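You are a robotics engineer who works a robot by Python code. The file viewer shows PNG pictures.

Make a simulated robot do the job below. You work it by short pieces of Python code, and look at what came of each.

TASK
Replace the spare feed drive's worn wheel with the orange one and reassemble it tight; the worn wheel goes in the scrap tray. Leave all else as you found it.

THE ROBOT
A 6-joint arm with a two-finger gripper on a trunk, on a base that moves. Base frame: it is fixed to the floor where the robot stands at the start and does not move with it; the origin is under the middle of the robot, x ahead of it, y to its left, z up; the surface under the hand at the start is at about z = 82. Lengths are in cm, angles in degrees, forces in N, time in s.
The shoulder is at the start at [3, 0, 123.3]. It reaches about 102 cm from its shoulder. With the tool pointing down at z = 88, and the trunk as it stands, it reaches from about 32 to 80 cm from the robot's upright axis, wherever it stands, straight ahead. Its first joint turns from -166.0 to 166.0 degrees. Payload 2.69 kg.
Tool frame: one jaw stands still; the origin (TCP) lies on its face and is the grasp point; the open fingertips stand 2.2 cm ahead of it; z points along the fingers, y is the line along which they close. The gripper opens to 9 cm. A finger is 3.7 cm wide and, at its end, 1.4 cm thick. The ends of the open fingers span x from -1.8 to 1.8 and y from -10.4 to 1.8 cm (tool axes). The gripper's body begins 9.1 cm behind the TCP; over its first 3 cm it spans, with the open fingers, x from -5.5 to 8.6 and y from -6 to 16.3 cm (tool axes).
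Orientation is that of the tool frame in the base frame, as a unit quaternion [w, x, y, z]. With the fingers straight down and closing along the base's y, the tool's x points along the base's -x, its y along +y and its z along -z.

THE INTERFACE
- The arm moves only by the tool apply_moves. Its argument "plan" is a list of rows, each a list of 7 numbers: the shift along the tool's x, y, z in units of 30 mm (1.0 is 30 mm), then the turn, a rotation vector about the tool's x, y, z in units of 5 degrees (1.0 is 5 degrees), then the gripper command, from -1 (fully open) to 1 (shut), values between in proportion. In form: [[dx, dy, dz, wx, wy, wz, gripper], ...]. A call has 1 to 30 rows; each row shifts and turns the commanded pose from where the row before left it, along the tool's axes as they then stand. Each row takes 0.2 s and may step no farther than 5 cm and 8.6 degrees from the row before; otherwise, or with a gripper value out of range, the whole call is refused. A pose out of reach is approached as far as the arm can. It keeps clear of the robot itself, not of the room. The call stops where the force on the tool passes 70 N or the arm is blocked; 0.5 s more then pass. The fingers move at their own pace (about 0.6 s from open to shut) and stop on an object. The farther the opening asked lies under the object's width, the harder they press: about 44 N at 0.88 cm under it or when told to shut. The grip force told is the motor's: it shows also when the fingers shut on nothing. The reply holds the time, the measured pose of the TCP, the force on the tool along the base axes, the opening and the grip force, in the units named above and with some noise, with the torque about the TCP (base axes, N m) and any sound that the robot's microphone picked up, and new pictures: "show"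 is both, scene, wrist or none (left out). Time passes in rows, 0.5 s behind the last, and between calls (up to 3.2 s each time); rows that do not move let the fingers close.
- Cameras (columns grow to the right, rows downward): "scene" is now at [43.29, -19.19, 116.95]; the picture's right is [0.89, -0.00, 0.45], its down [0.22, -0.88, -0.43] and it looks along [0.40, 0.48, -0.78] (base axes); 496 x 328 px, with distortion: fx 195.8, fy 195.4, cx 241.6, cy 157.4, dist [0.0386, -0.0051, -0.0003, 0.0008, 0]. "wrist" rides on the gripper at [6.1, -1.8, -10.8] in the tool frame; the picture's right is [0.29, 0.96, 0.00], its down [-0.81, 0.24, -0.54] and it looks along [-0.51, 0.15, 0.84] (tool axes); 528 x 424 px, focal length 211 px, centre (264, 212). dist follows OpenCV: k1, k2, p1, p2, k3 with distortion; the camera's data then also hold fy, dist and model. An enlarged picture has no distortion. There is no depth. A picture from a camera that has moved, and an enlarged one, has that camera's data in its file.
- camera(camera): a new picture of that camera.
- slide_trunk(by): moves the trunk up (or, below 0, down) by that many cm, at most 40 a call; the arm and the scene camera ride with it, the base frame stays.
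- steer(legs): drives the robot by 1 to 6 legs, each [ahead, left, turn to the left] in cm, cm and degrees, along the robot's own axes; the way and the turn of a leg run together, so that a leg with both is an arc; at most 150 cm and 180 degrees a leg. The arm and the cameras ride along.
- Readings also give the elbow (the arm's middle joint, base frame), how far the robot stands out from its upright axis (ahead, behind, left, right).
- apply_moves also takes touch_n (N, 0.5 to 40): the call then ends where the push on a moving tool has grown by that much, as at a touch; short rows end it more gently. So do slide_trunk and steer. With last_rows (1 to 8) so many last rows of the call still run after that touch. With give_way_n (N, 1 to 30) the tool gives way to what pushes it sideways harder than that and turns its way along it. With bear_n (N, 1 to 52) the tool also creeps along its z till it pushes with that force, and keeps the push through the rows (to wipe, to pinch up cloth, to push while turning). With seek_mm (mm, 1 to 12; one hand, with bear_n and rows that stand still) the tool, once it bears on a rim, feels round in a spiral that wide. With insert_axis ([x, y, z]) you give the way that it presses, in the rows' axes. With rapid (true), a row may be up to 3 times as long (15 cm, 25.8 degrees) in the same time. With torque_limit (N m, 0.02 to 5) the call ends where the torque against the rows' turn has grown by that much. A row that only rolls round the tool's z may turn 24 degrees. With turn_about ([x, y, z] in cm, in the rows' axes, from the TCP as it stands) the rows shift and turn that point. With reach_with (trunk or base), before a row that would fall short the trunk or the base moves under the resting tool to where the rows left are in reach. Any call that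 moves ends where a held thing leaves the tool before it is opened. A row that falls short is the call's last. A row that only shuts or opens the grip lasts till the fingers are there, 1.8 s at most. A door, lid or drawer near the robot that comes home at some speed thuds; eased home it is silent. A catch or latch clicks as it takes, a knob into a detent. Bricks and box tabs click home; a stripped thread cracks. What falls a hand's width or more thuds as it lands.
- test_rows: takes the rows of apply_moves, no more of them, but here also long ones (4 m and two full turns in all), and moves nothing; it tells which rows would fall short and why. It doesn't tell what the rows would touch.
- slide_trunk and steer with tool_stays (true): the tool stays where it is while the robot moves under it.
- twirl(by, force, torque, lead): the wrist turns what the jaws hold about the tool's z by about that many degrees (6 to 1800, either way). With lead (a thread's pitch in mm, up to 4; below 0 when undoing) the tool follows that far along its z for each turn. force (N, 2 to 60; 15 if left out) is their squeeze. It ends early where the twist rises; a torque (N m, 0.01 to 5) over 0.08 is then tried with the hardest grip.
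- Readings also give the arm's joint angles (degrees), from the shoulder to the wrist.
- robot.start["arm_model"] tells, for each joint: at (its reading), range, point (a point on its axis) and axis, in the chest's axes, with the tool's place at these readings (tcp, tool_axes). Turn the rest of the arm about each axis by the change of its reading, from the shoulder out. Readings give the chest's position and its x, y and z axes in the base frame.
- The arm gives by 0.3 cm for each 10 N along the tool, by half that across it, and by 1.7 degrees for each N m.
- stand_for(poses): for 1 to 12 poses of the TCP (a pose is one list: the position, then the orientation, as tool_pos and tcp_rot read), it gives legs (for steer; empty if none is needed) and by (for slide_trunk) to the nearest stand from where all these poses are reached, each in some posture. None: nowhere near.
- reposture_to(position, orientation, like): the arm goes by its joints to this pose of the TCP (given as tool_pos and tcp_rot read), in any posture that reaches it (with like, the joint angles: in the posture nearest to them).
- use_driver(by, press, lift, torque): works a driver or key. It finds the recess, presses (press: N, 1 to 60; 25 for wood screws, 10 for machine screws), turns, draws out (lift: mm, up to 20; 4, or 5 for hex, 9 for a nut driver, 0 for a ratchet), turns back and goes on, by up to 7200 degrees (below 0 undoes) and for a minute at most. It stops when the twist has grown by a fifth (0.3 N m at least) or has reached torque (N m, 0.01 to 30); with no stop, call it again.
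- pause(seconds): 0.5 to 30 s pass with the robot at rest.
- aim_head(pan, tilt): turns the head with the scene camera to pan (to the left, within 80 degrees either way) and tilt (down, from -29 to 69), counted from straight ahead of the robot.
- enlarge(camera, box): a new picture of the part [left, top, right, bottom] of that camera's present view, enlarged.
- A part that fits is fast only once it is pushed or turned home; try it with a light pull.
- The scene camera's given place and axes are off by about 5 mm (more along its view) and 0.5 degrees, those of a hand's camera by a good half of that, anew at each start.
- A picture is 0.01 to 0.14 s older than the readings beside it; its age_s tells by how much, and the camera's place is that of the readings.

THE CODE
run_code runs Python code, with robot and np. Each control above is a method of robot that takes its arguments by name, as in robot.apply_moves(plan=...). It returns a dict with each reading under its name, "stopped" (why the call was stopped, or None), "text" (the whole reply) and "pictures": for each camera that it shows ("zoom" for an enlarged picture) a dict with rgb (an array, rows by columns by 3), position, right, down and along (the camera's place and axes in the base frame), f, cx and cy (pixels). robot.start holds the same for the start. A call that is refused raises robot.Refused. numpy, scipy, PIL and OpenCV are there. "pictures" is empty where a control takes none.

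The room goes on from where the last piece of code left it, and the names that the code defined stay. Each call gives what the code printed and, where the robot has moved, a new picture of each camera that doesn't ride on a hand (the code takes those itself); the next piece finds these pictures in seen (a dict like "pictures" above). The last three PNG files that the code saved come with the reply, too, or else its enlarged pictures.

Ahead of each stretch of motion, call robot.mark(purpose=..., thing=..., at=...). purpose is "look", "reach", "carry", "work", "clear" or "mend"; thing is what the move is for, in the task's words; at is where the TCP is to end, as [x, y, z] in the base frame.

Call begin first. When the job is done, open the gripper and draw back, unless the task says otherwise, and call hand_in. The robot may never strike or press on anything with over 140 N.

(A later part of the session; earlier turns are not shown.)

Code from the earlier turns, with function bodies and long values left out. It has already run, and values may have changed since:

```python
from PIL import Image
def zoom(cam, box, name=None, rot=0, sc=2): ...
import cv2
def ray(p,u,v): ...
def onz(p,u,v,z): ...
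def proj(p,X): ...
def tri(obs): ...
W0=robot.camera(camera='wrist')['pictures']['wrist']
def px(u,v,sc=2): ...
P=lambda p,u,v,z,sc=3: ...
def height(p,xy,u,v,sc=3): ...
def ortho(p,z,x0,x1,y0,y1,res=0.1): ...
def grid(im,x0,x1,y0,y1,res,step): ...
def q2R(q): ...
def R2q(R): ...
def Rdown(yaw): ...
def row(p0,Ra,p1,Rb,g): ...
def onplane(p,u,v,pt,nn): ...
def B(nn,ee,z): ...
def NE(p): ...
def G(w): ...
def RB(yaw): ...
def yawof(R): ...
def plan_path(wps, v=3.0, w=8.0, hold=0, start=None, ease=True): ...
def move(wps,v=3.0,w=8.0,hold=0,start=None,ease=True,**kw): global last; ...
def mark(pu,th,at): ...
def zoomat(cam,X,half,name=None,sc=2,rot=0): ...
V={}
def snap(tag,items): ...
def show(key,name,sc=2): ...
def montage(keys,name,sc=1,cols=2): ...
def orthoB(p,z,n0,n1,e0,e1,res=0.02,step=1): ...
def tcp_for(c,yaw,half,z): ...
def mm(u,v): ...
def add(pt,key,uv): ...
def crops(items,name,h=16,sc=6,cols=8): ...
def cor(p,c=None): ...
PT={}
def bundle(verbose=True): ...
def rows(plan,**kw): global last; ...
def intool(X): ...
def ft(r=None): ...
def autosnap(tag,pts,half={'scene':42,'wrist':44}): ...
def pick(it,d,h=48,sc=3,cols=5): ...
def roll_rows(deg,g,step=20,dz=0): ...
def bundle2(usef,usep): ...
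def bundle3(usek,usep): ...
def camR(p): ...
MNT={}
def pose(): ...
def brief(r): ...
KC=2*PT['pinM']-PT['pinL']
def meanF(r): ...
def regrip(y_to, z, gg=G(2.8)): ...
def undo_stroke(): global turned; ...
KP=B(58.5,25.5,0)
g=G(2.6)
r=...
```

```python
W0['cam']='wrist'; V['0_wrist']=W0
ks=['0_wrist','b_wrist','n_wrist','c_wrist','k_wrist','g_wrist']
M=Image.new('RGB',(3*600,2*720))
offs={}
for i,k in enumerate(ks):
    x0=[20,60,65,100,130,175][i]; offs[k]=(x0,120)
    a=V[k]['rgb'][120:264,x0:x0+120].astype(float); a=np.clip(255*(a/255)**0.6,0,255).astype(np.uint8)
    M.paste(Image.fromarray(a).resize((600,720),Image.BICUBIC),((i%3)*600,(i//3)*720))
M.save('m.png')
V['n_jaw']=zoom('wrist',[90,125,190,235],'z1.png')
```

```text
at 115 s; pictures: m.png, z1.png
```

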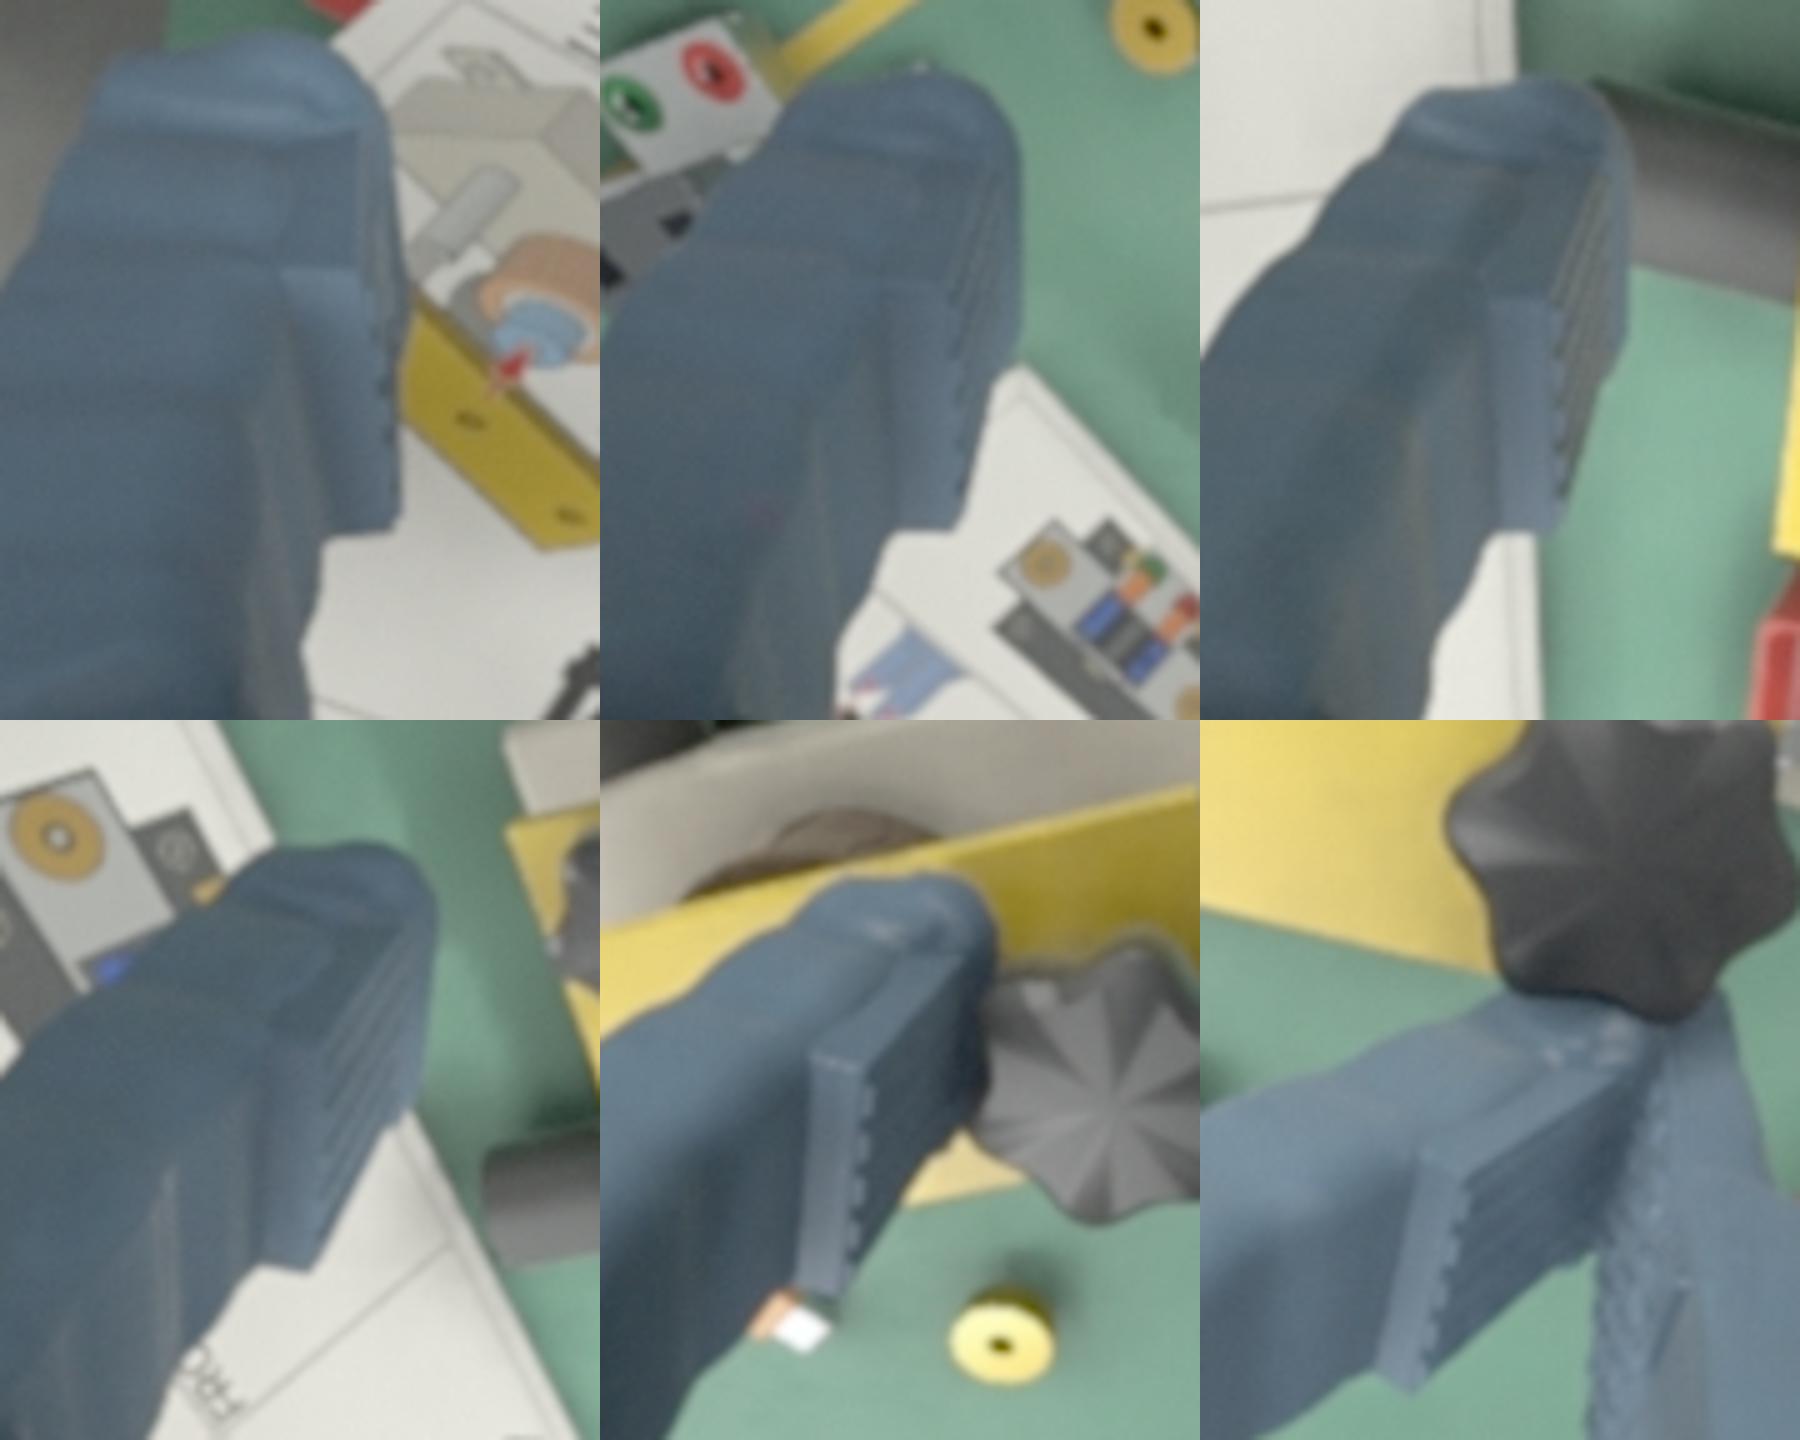

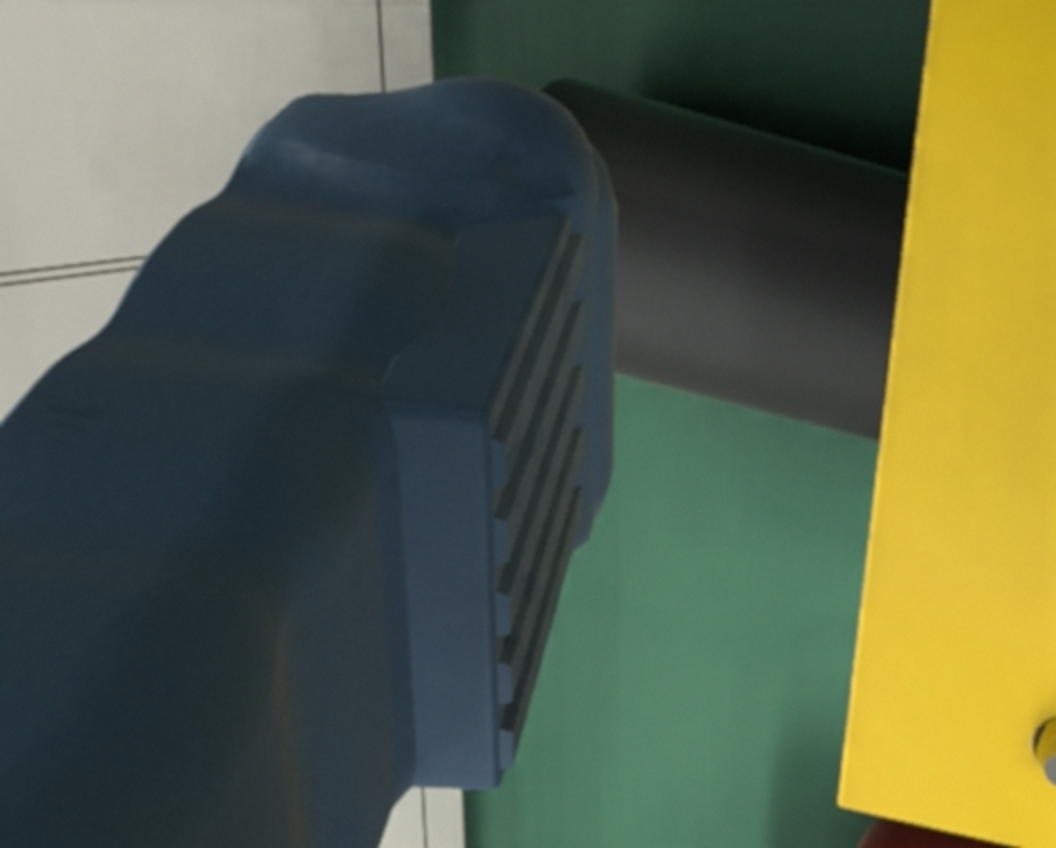

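```python
def toolcam(p):
    q=dict(p); M=MNT[p['cam']][1].as_matrix(); q['position']=MNT[p['cam']][0]; q['right'],q['down'],q['along']=M.T; return cor(q)
wc=toolcam(V['n_wrist'])
ops=[8.99,7.06,6.77,4.78,3.44,0]
A=[(362,270),(943,290),(1545,298),(313,1038),(863,1068),(1462,1178)]
Bf=[(392,530),(953,530),(1555,535),(307,1273),(838,1298),(1412,1393)]
C=[(360,130),(990,167),(1600,168),(392,925),(962,955),(1637,1068)]
def uv(i,p): return (offs[ks[i]][0]+(p[0]%600+.5)/5-.5, 120+(p[1]%720+.5)/5-.5)
ex=np.array([1.,0,0])
for w in (1.2,1.4,1.6):
    print(w)
    for i in range(6):
        a=onplane(wc,*uv(i,A[i]),ex*w,ex); b=onplane(wc,*uv(i,Bf[i]),-ex*w,ex); c=onplane(wc,*uv(i,C[i]),ex*w,ex)
        print(ops[i],a[1:],b[1:],c[1:],'ang %.1f'%np.degrees(np.arctan2(-(c-a)[1],(c-a)[2])))
# side view on the plane x=1.6
def side(p,x,y0=-11,y1=3,z0=-6,z1=5,res=0.02):
    ys=np.arange(y0,y1,res); zs=np.arange(z0,z1,res); Z,Y=np.meshgrid(zs,ys,indexing='ij')
    uvv=proj(p,np.stack([np.full(Z.size,x),Y.ravel(),Z.ravel()],1)).reshape(Z.shape+(2,)).astype(np.float32)
    im=cv2.remap(p['rgb'],uvv[...,0],uvv[...,1],cv2.INTER_CUBIC); im=(255*(im/255)**.6).astype(np.uint8)
    for z in range(z0,z1): im[int((z-z0)/res),::5]=255; cv2.putText(im,str(z),(2,int((z-z0)/res)+12),0,.4,(255,0,0))
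    for y in range(y0,y1): im[::5,int((y-y0)/res)]=255; cv2.putText(im,str(y),(int((y-y0)/res)+2,24),0,.4,(255,0,0))
    return im
Image.fromarray(np.vstack([np.hstack([side(toolcam(V[k]),1.6) for k in kk]) for kk in (('n_wrist','c_wrist'),('k_wrist','g_wrist'))])).save('o.png')
```

```text
1.2
8.99 [-7.55 -2.48] [-7.32 -2.91] [-9.18  0.08] ang 32.4
7.06 [-6.33 -2.08] [-6.15 -2.45] [-7.24  0.66] ang 18.3
6.77 [-6.09 -2.11] [-5.91 -2.44] [-6.97  0.88] ang 16.4
4.78 [-4.98 -1.83] [-4.76 -2.31] [-5.23  1.1 ] ang 5.0
3.44 [-4.04 -1.92] [-3.93 -2.41] [-3.87  1.17] ang -3.2
0 [-1.8  -2.82] [-1.77 -3.14] [-0.17  0.31] ang -27.4
1.4
8.99 [-7.33 -2.79] [-7.47 -2.7 ] [-8.89 -0.33] ang 32.4
7.06 [-6.16 -2.41] [-6.27 -2.24] [-7.03  0.23] ang 18.3
6.77 [-5.93 -2.43] [-6.02 -2.22] [-6.77  0.44] ang 16.4
4.78 [-4.85 -2.17] [-4.84 -2.09] [-5.1   0.65] ang 5.0
3.44 [-3.95 -2.25] [-3.98 -2.19] [-3.79  0.72] ang -3.2
0 [-1.79 -3.13] [-1.77 -2.94] [-0.23 -0.11] ang -27.4
1.6
8.99 [-7.11 -3.11] [-7.61 -2.5 ] [-8.61 -0.74] ang 32.4
7.06 [-5.98 -2.74] [-6.38 -2.02] [-6.82 -0.21] ang 18.3
6.77 [-5.76 -2.76] [-6.12 -2.01] [-6.57 -0.01] ang 16.4
4.78 [-4.73 -2.51] [-4.92 -1.86] [-4.96  0.2 ] ang 5.0
3.44 [-3.87 -2.59] [-4.04 -1.98] [-3.71  0.27] ang -3.2
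0 [-1.79 -3.43] [-1.77 -2.74] [-0.29 -0.53] ang -27.4
at 115 s; pictures: o.png
```

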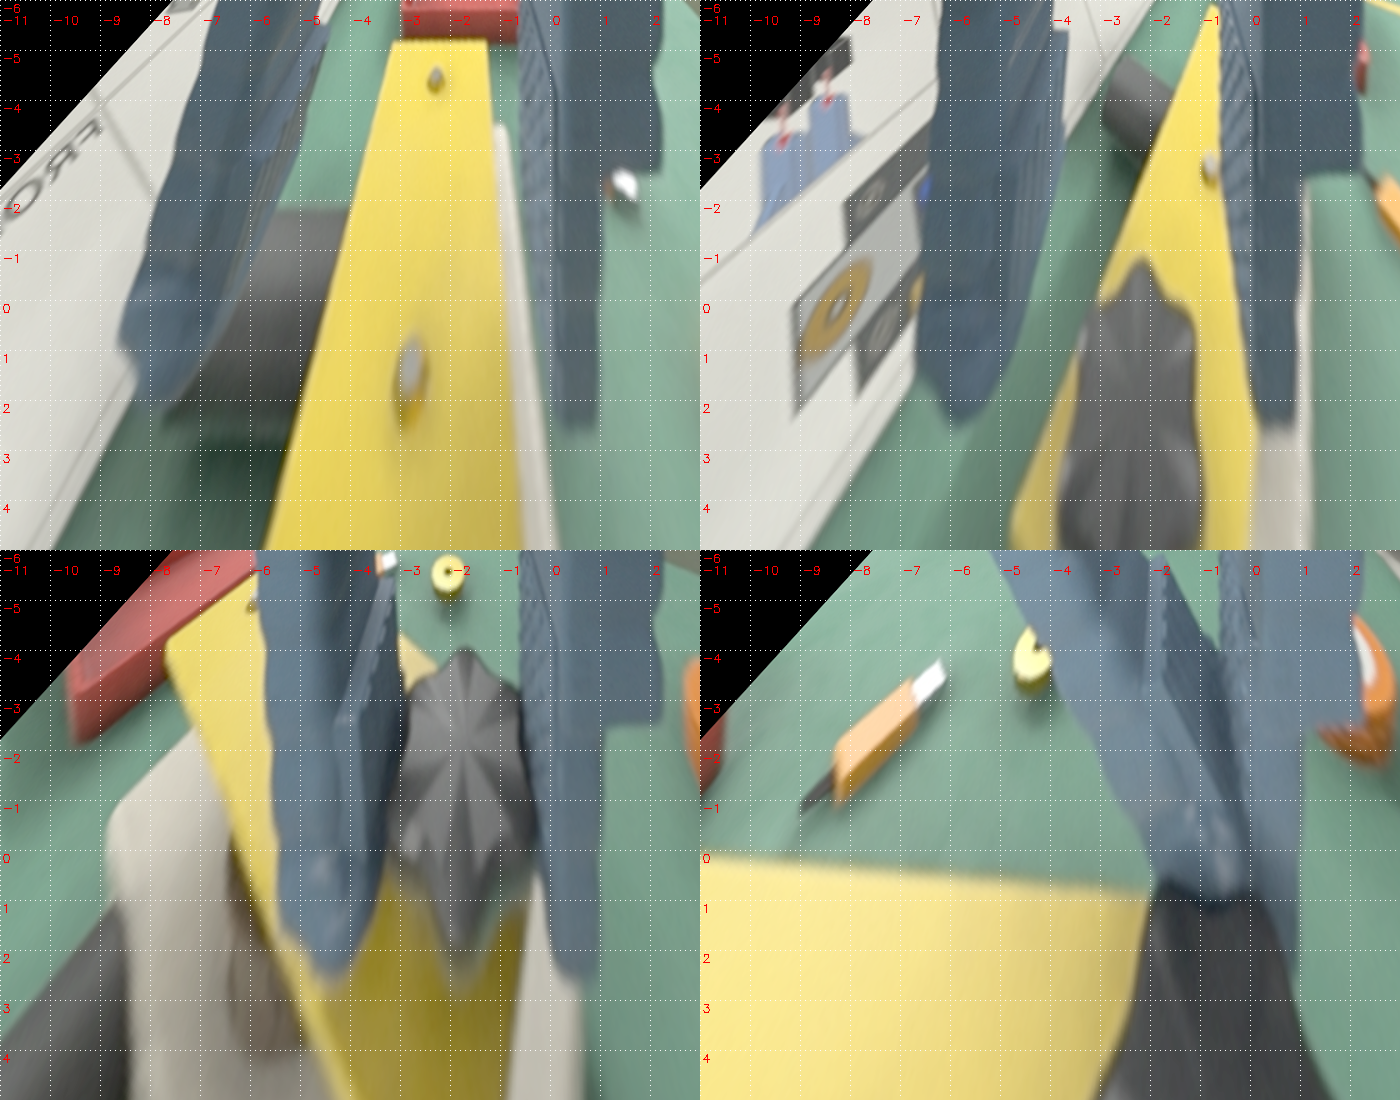

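```python
def hgt(p,X,u,v):
    o,d=ray(p,u,v); t=np.dot(X[:2]-o[:2],d[:2])/np.dot(d[:2],d[:2]); return NE(o+d*t)
print(hgt(cor(V['c_pc1']),PT['pc_nr'],223,165),hgt(cor(V['c_pc1']),PT['pc_nr'],240,129))
print(hgt(cor(V['a_drive']),PT['pc_nr'],*px(466,270)),hgt(cor(V['a_drive']),PT['pc_nr'],*px(445,298)))
snap('n',[('sstud','scene',B(69.86,25.3,92),42),('spinL','scene',PT['pinL'],42),('wpinM','wrist',PT['pinM'],44),('sknob','scene',B(58.5,25.4,84.2),42),('stray','scene',B(68,53,84),90)])
montage(['n_sstud','n_spinL','n_stud','n_wpinM'],'m.png')
Image.fromarray(np.vstack([orthoB(cor(V[k]),91.53,66.5,73.5,22,40,0.015) for k in ('n_wpl','n_scene')])).save('o.png')
Image.fromarray(np.hstack([orthoB(cor(V[k]),84.2,55.5,61.5,22.5,28.5,0.012) for k in ('m_wknob','n_sknob')])).save('o2.png')
```

```text
[67.23 23.63 91.48] [67.22 23.63 90.73]
[67.26 23.63 91.49] [67.27 23.63 90.72]
at 115 s; pictures: m.png, o.png, o2.png
```

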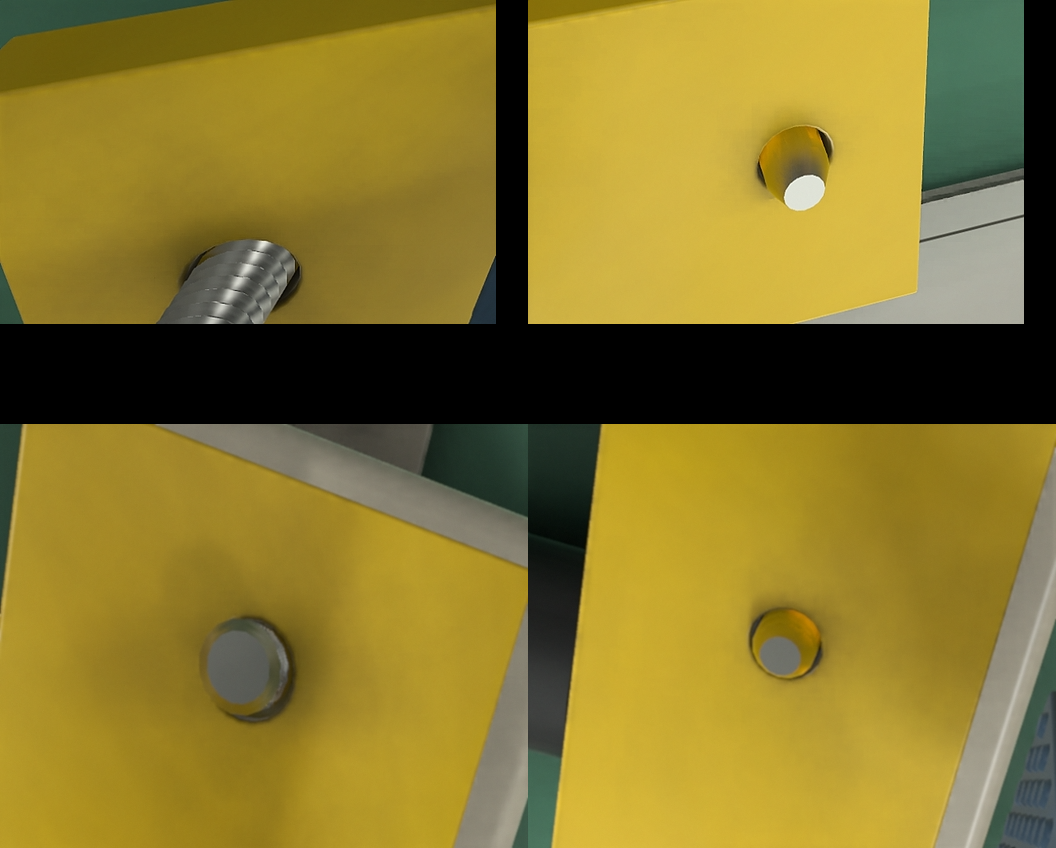

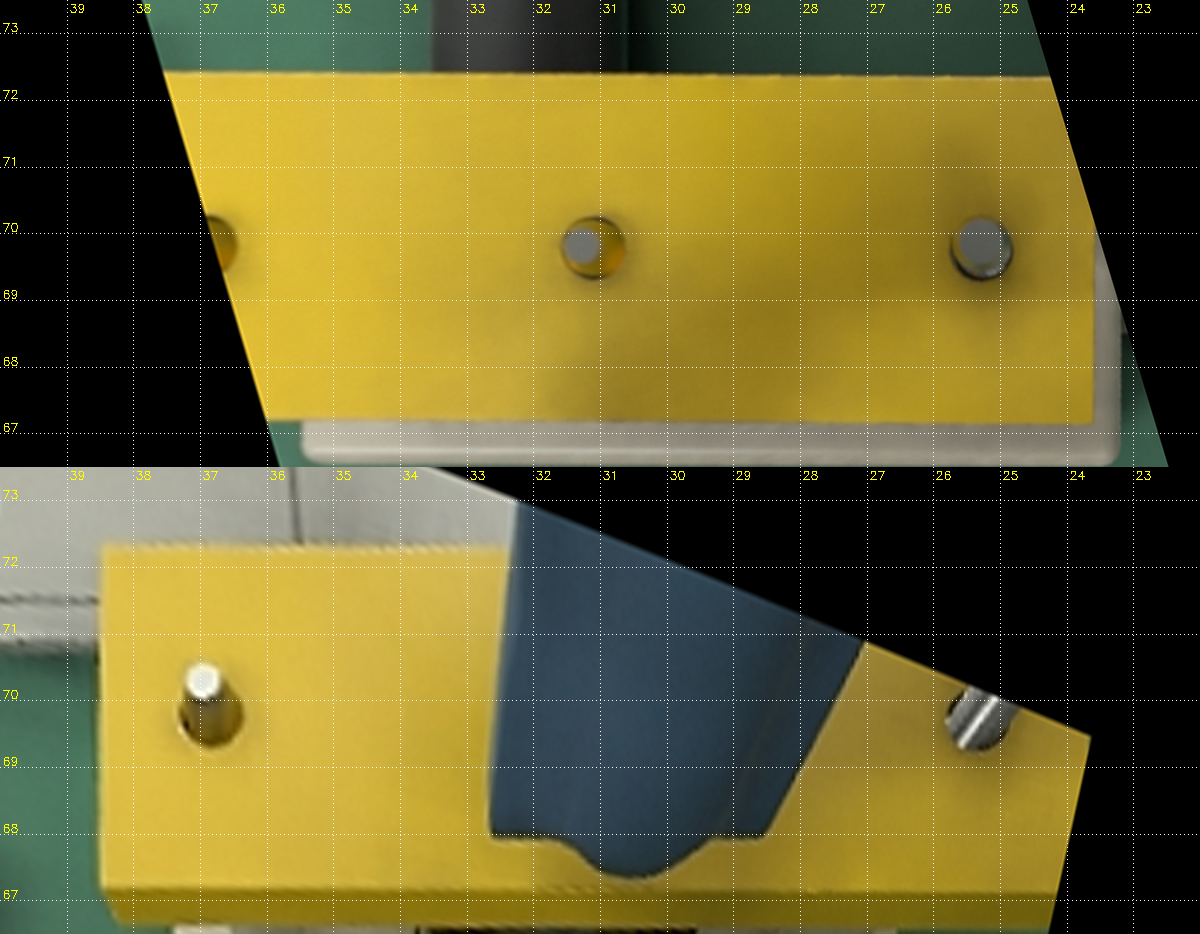

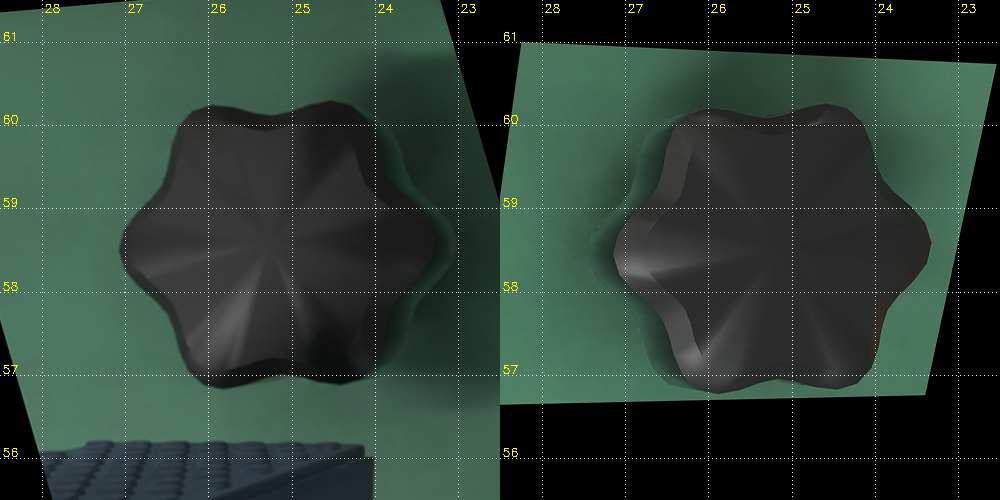

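```python
r=move([(B(66.75,31.09,94.2),RB(89.7),G(6.4)),(B(66.8,31.09,93.0),RB(89.7),G(6.2))],v=1.2)
r=move([(B(67.13,31.09,92.93),RB(89.7),G(5.7))],v=0.2)
r=rows([[0,0,0,0,0,0,G(5.2)],[0,0,0,0,0,0,G(4.7)],[0,0,0,0,0,0,G(4.2)],[0,0,0,0,0,0,G(4.2)],[0,0,0,0,0,0,G(4.2)]])
snap('o',[('wpl','wrist',B(69.86,30.5,91.5),100)]); show('o_wpl','z1.png')
```

```text
t 115.7 NE [66.83 31.02 93.07] yaw 90.0 tilt [-0.18 -0.14] F [0.33 0.31 0.5 ] T [-0.02  0.04  0.01] open 6.25 ff 0.0 j7 -82.5
t 116.7 NE [67.1  30.89 92.95] yaw 89.5 tilt [-0.27  0.39] F [ 1.18 -0.8   0.3 ] T [0.01 0.03 0.01] open 5.86 ff 0.2 j7 -83.2
t 118.4 NE [67.24 30.89 93.37] yaw 89.7 tilt [0.93 0.18] F [ 0.78 -1.23  9.8 ] T [-0.01 -0.52  0.04] open 4.33 ff 5.8 j7 -82.6
    mean force: [0.69, -0.81, 5.32]
at 118 s; pictures: scene, z1.png
```

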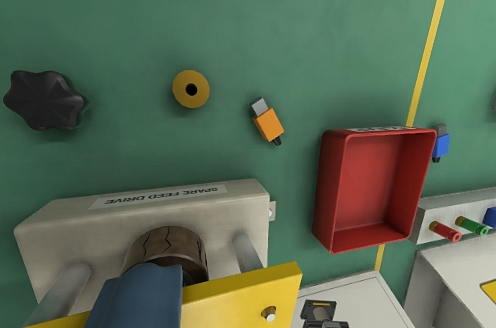

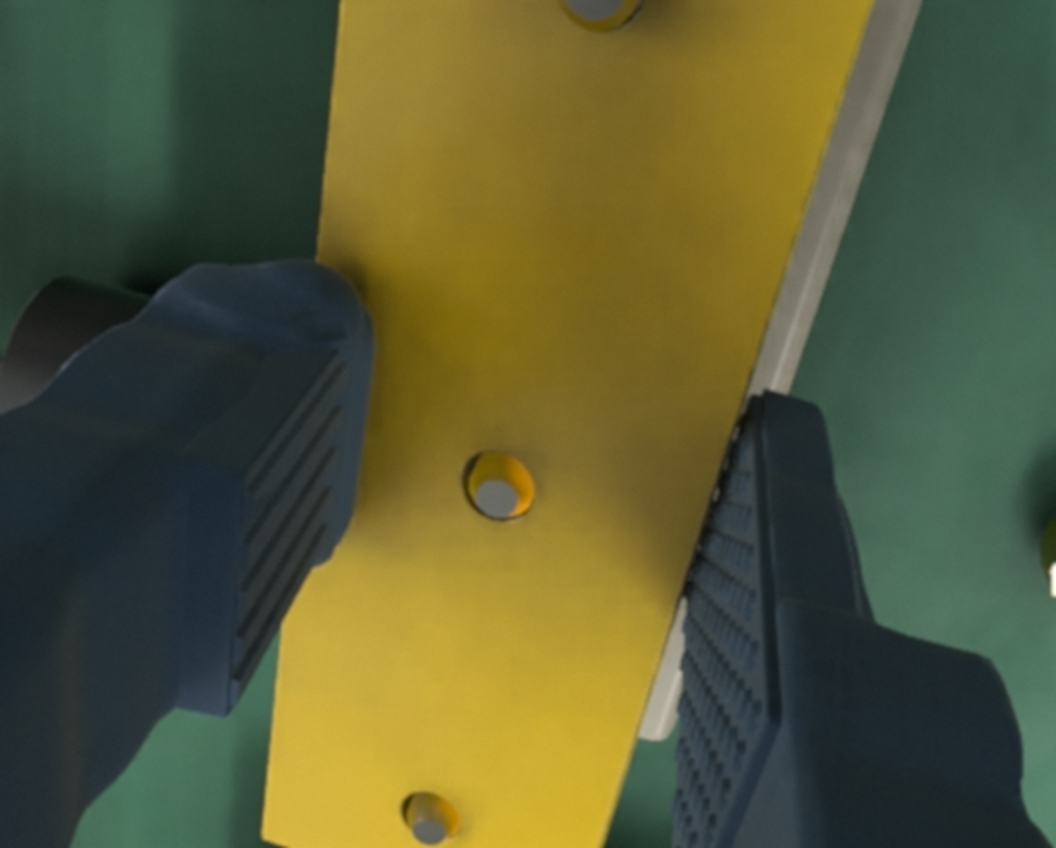

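```python
mark('mend','yellow plate (deeper grip near its end)',B(67.15,26.1,91.25))
r=rows([[0,0,0,0,0,0,G(5.4)],[0,0.15/3,0,0,0,0,G(6.4)],[0,0.2/3,0,0,0,0,G(6.6)]])
r=move([(B(66.75,27.5,92.6),RB(89.7),G(6.6)),(B(66.8,26.1,91.25),RB(89.7),G(6.4))],v=1.8)
PL_SET=B(42.6,44.5,82.1)
p,R=pose()
print(robot.test_rows(plan=[row(p,R,B(55,35,97),RB(45),1),row(B(55,35,97),RB(45),PL_SET+[0,0,5],RB(0),1),row(PL_SET+[0,0,5],RB(0),PL_SET,RB(0),1)])['text'])
r=move([(B(67.11,26.1,91.25),RB(89.7),G(5.9))],v=0.2)
r=rows([[0,0,0,0,0,0,G(5.3)],[0,0,0,0,0,0,G(4.8)],[0,0,0,0,0,0,G(4.3)],[0,0,0,0,0,0,G(4.3)],[0,0,0,0,0,0,G(4.3)]])
snap('p',[('wpl','wrist',B(69.86,27,91.5),100)]); show('p_wpl','z1.png')
```

```text
t 120.8 NE [66.81 31.04 92.88] yaw 89.8 tilt [-0.27  0.24] F [ 0.   0.  -0.3] T [-0.03 -0.01  0.03] open 6.68 ff 0.0 j7 -83.0
t 122.2 NE [66.64 25.9  91.28] yaw 89.5 tilt [ 0.37 -0.08] F [-0.88  0.15  0.  ] T [ 0.   -0.01 -0.03] open 6.41 ff 0.0 j7 -87.2
every row is in reach
t 123.3 NE [67.33 26.19 91.23] yaw 89.5 tilt [-0.29 -0.13] F [-1.   -1.55  0.3 ] T [ 0.01 -0.02  0.03] open 6.0 ff 0.1 j7 -87.0
t 125.4 NE [67.35 26.06 91.1 ] yaw 89.5 tilt [-0.35 -0.2 ] F [-0.23 -3.09  0.3 ] T [-0.11  0.07 -0.08] open 5.16 ff 42.3 j7 -87.0
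    mean force: [-0.16, -0.31, 0.19]
at 125 s; pictures: scene, z1.png
```

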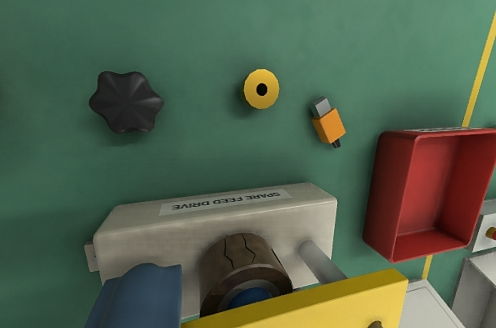

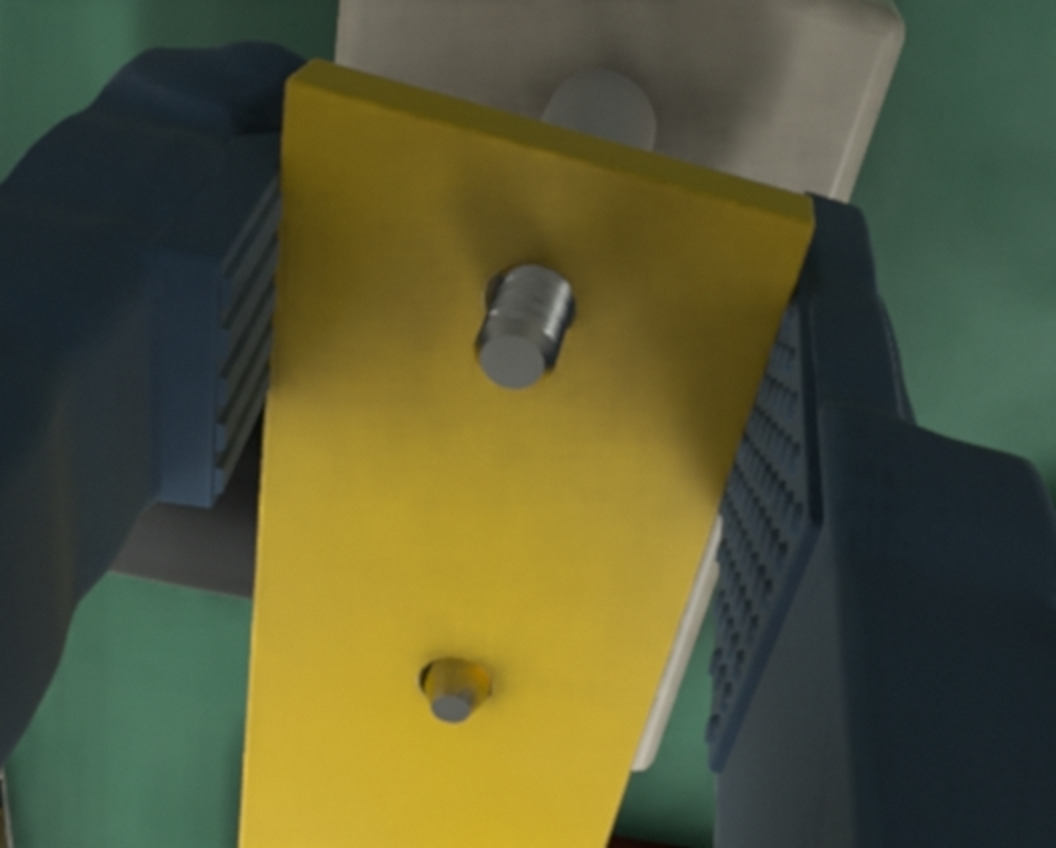

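```python
PL_HOME=pose(); snap('p',[('stud','wrist',B(69.84,25.3,92.3),44),('send','scene',B(67.3,38.5,91.3),42)])
mark('carry','yellow plate (set aside on the bench)',PL_SET)
r=rows([[0,0,-0.1/3,0,0,0,1]]*2+[[0,0,-0.2/3,0,0,0,1]]*5+[[0,0,-0.4/3,0,0,0,1]]*6+[[0,0,0,0,0,0,1]]*2,touch_n=10)
def tz(cam,Xt,half):
    p,R=pose(); return zoomat(cam,p+R.apply(Xt),half)
V['q_wpl']=tz('wrist',PL_HOME[1].inv().apply(B(69.86,27,91.5)-PL_HOME[0]),100); V['q_send']=tz('scene',PL_HOME[1].inv().apply(B(67.3,38.5,91.3)-PL_HOME[0]),42)
montage(['p_wpl','q_wpl','p_send','q_send'],'m.png')
print([(V[k]['cx'],V[k]['cy']) for k in ('p_wpl','q_wpl','p_send','q_send')])
Image.fromarray(np.vstack([orthoB(cor(V[k]),81.6,41,63,20,55,0.04) for k in ('l_scene','b_scene')])).save('o.png')
```

```text
t 128.6 NE [67.1  26.27 94.95] yaw 89.6 tilt [-0.31 -0.15] F [ 0.63  1.02 -1.3 ] T [-0.07  0.07  0.01] open 5.16 ff 42.2 j7 -87.0
    mean force: [-0.31, -0.38, -1.66]
[(387.8, 205.4), (388.1, 212.0), (-559.8, -480.0), (-576.1, -480.0)]
at 129 s; pictures: scene, m.png, o.png
```

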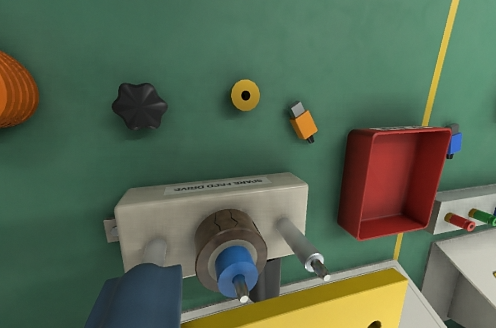

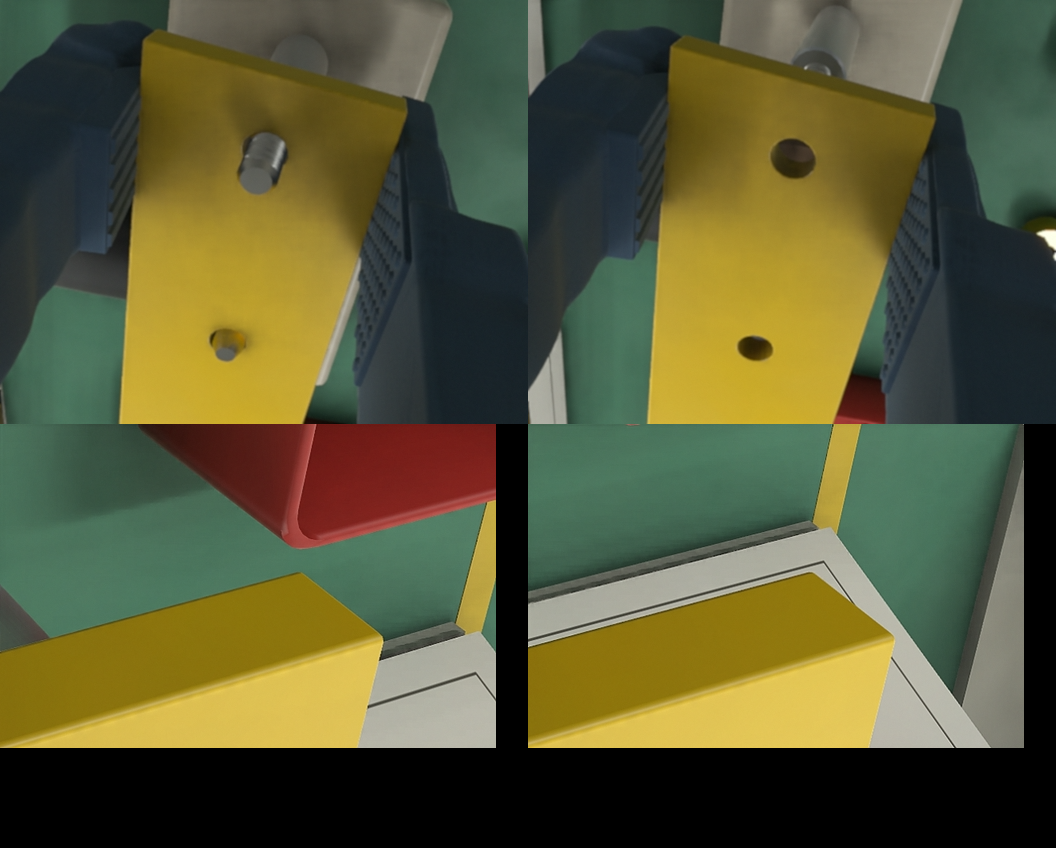

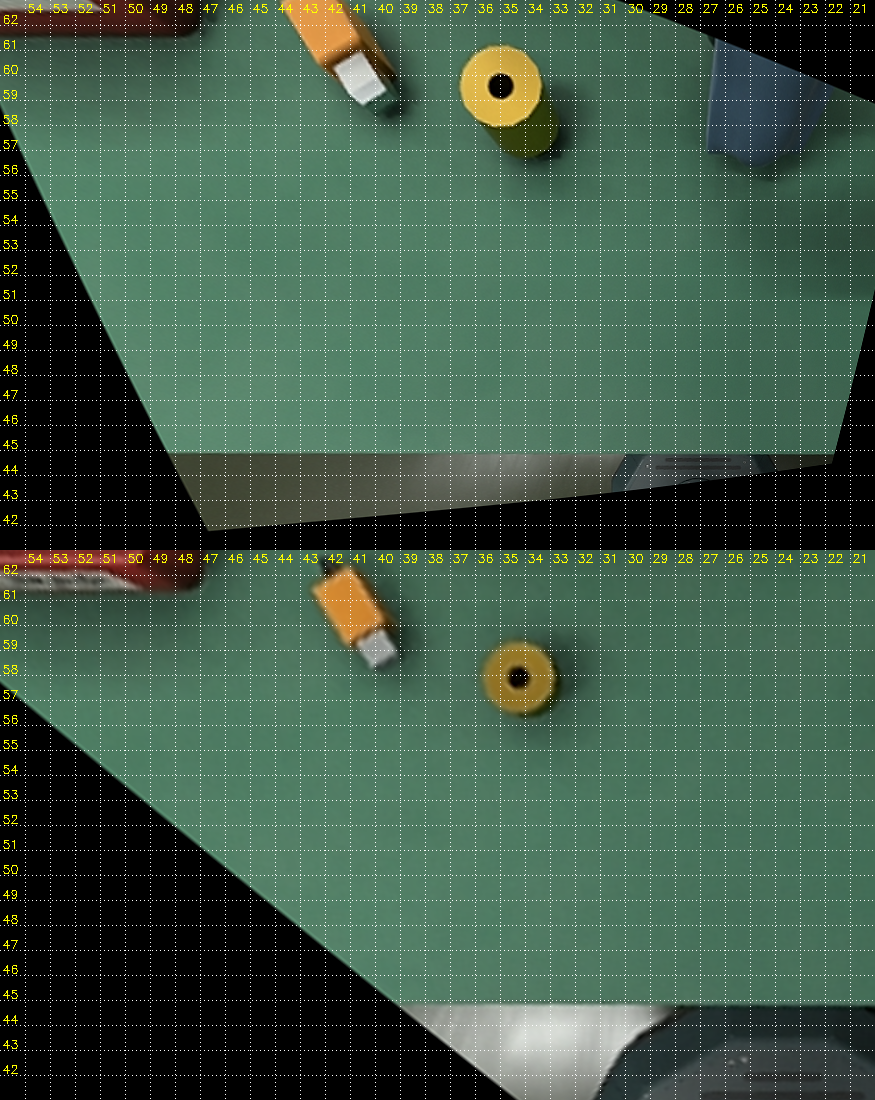

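```python
snap('q',[('sp','scene',B(69.86,31.09,90),60),('pinL','scene',B(69.88,36.88,91.3),42)])
PL_SET=B(42.45,44.5,82.0)
r=move([(B(63,27.5,96),RB(84),1),(B(54,34,94.5),RB(50),1),(B(44,43,90),RB(8),1),(PL_SET+[0,0,6],RB(0),1),(PL_SET+[0,0,2.6],RB(0),1)],v=3,w=6)
snap('r',[]); show('r_wrist','w.png'); show('q_sp','z1.png')
Image.fromarray(np.hstack([orthoB(cor(V[k]),81.6,40,60,34,58,0.04) for k in ('r_scene','r_wrist')])).save('o.png')
```

```text
t 133.4 NE [42.6  44.43 84.39] yaw 0.0 tilt [0.07 0.11] F [ 0.6   0.08 -1.7 ] T [ 0.04  0.08 -0.04] open 5.16 ff 42.5 j7 35.6
at 133 s; pictures: scene, w.png, z1.png, o.png
```

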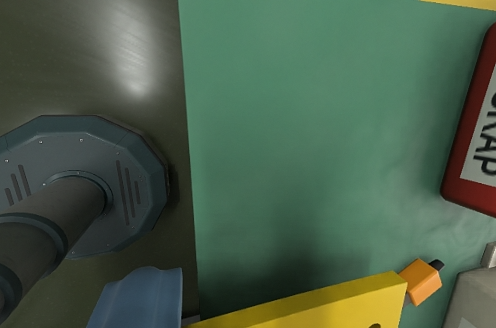

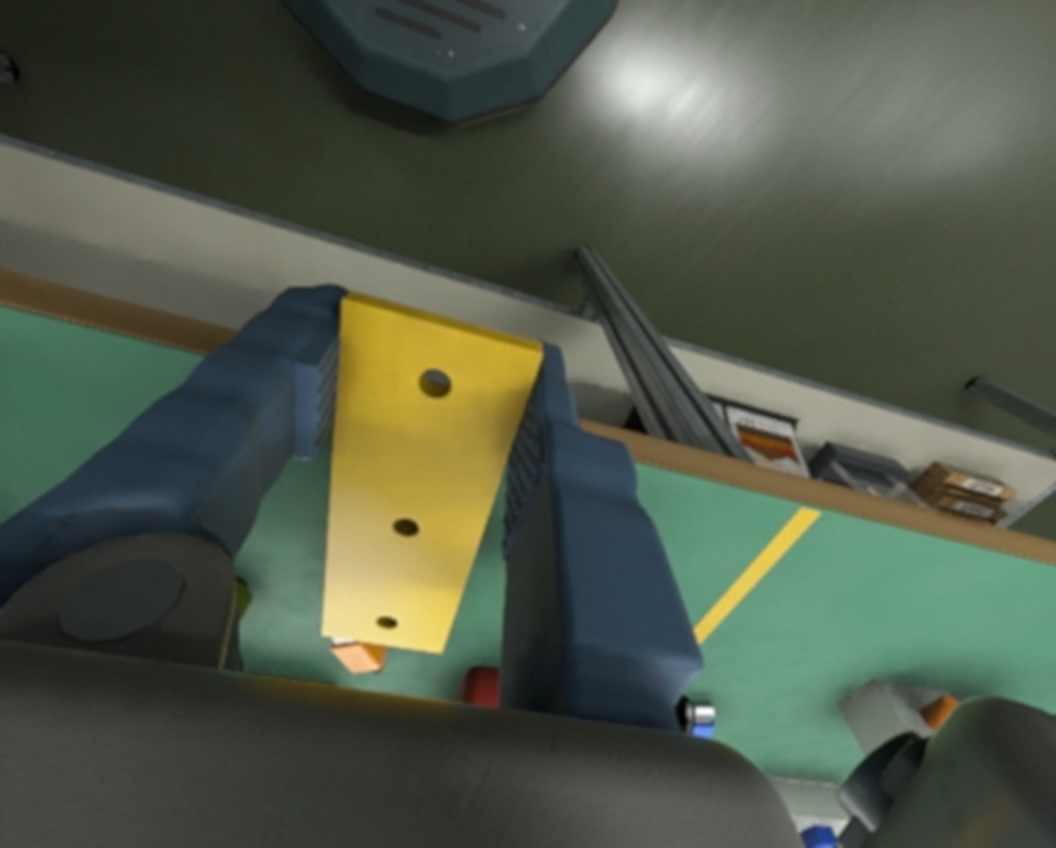

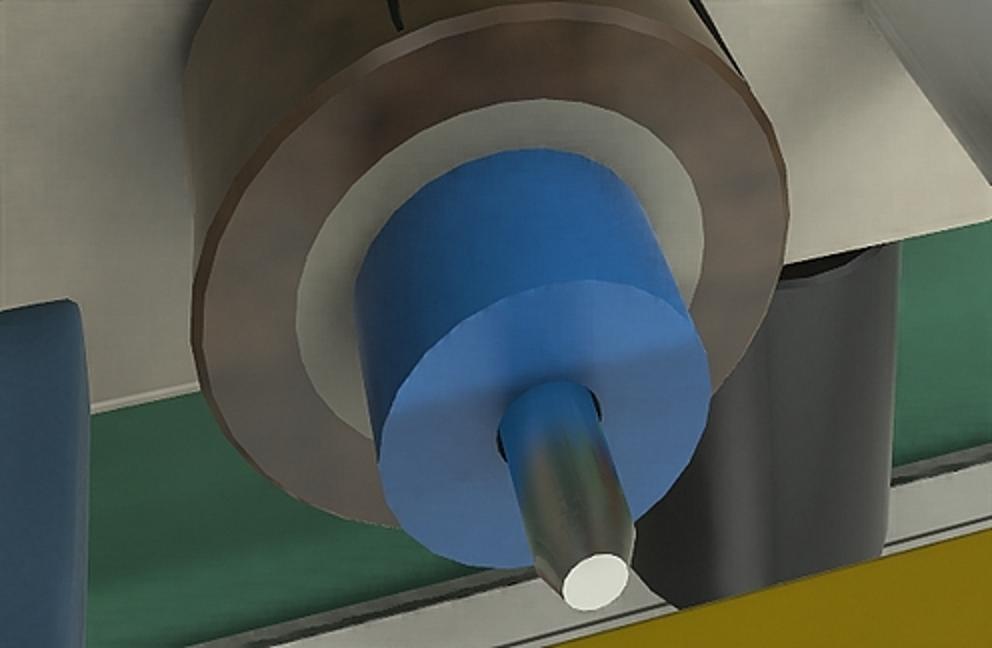

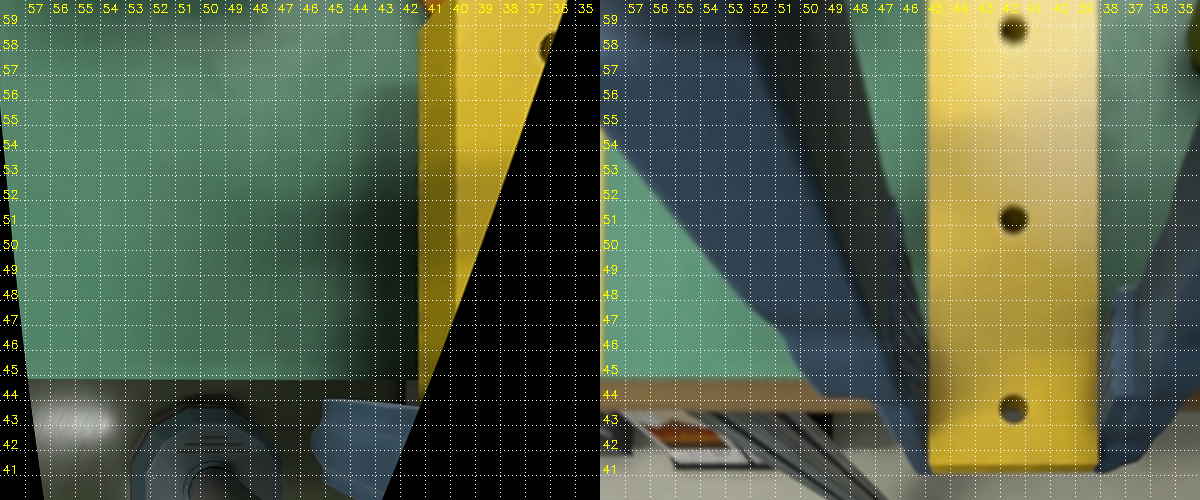

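```python
r=rows([[0.04/3,0,0.45/3,0,0,0,1]]*4+[[0,0,0.1/3,0,0,0,1]]*9,touch_n=3)
if r['stopped'] and pose()[0][2]<82.25:
    PL_SETP=pose()
    mark('clear','yellow plate',PL_SETP[0]+[0,0,8])
    r=rows([[0,0,0,0,0,0,G(5.2)],[0,0,0,0,0,0,G(5.9)],[0,0,0,0,0,0,G(6.3)],[0,0.35/3,0,0,0,0,G(6.5)],[0,0.1/3,-0.5/3,0,0,0,G(6.5)],[0,0,-1.2/3,0,0,0,G(6.5)],[0,0,-2/3,0,0,0,G(6.5)]])
    snap('s',[('wpl','wrist',B(46,41.9,82.4),130)])
    Image.fromarray(np.hstack([orthoB(cor(V[k]),82.4,39,57,37,47,0.025) for k in ('s_scene','s_wpl')])).save('o.png')
Image.fromarray(np.hstack([orthoB(cor(V['q_sp']),z,66.5,73.5,27.5,34.5,0.0125) for z in (89.0,90.6)])).save('o2.png')
```

```text
t 136.3 NE [42.51 44.39 82.04] yaw 0.0 tilt [0.07 0.17] F [ 0.27 -0.55 -0.1 ] T [0.03 0.05 0.01] open 5.16 ff 42.6 j7 34.8
    stopped in row 12: the force on the tool changed by as much as was asked; the commanded pose now lies on the row's line, as far along as the tool got
t 138.6 NE [42.57 44.91 85.78] yaw 0.1 tilt [0.26 0.04] F [-0.59 -0.49 -0.1 ] T [ 0.01 -0.02 -0.05] open 6.49 ff 0.0 j7 29.9
at 139 s; pictures: scene, o.png, o2.png
```

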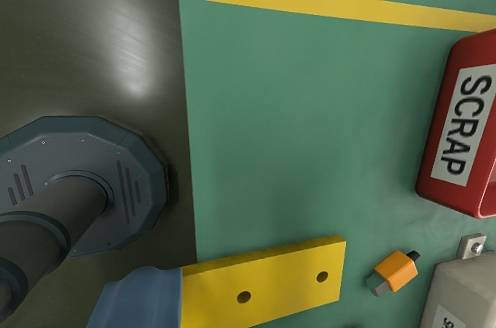

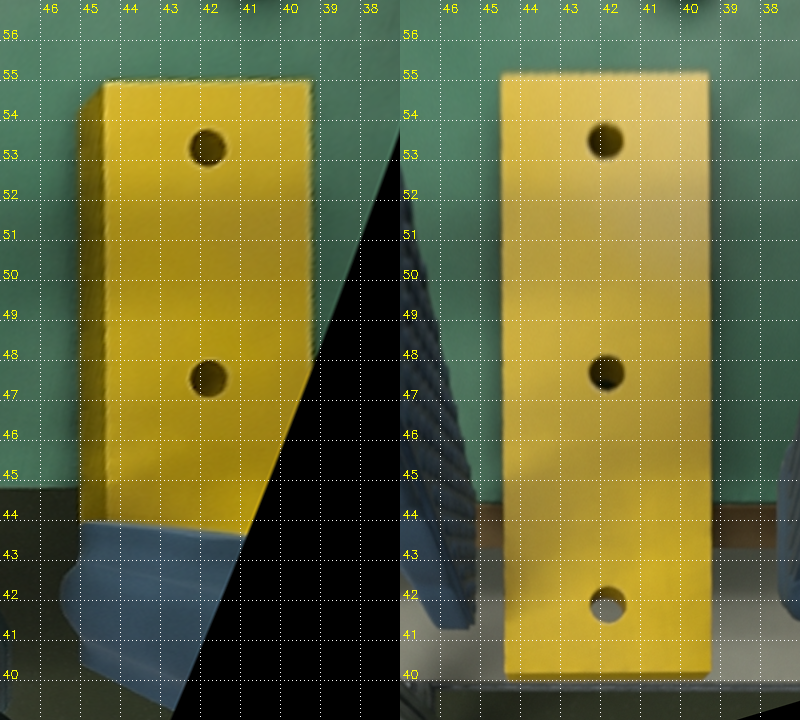

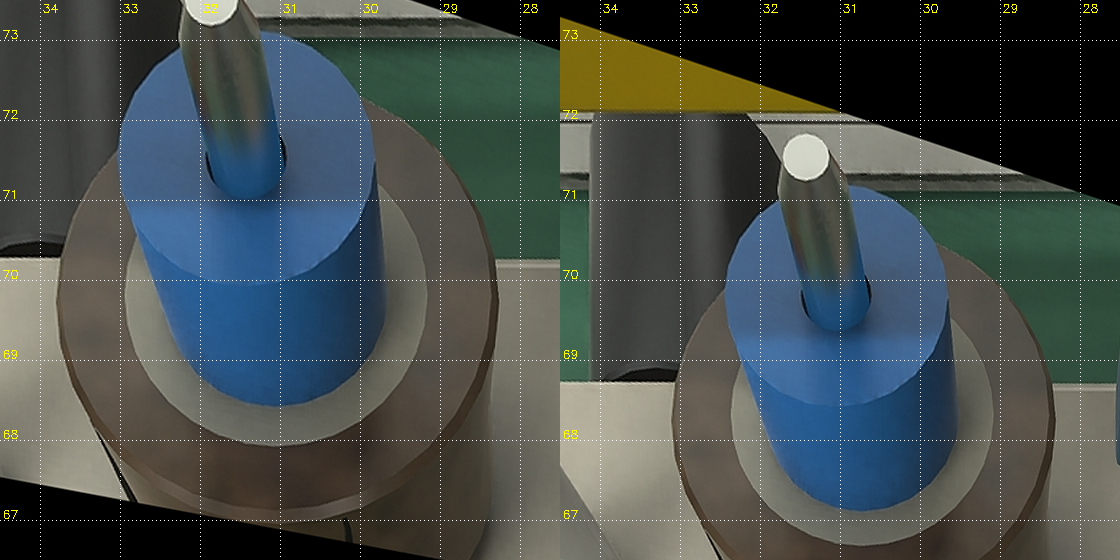

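```python
SH=B(69.85,31.08,0)
mark('reach','blue spacer',tcp_for(SH,90,1.4,91.3))
r=move([(B(45,43.5,91),RB(8),G(6)),(B(55,37,96),RB(50),G(5)),(B(65,32,96),RB(85),G(4.3)),(tcp_for(SH,90,1.9,95),RB(90),G(4.2)),(tcp_for(SH,90,1.9,93.2),RB(90),G(4.2))],v=3.2,w=7)
snap('t',[('wsp','wrist',SH+[0,0,90.6],60)])
Image.fromarray(np.hstack([orthoB(cor(V['t_wsp']),z,66.5,73.5,27.5,34.5,0.0125) for z in (89.0,90.6,92.0)])).save('o.png')
```

```text
t 142.7 NE [68.04 31.06 93.17] yaw 89.8 tilt [0.02 0.21] F [ 0.94  0.7  -0.8 ] T [-0.01 -0.01  0.  ] open 4.14 ff 0.0 j7 -82.9
at 143 s; pictures: scene, o.png
```

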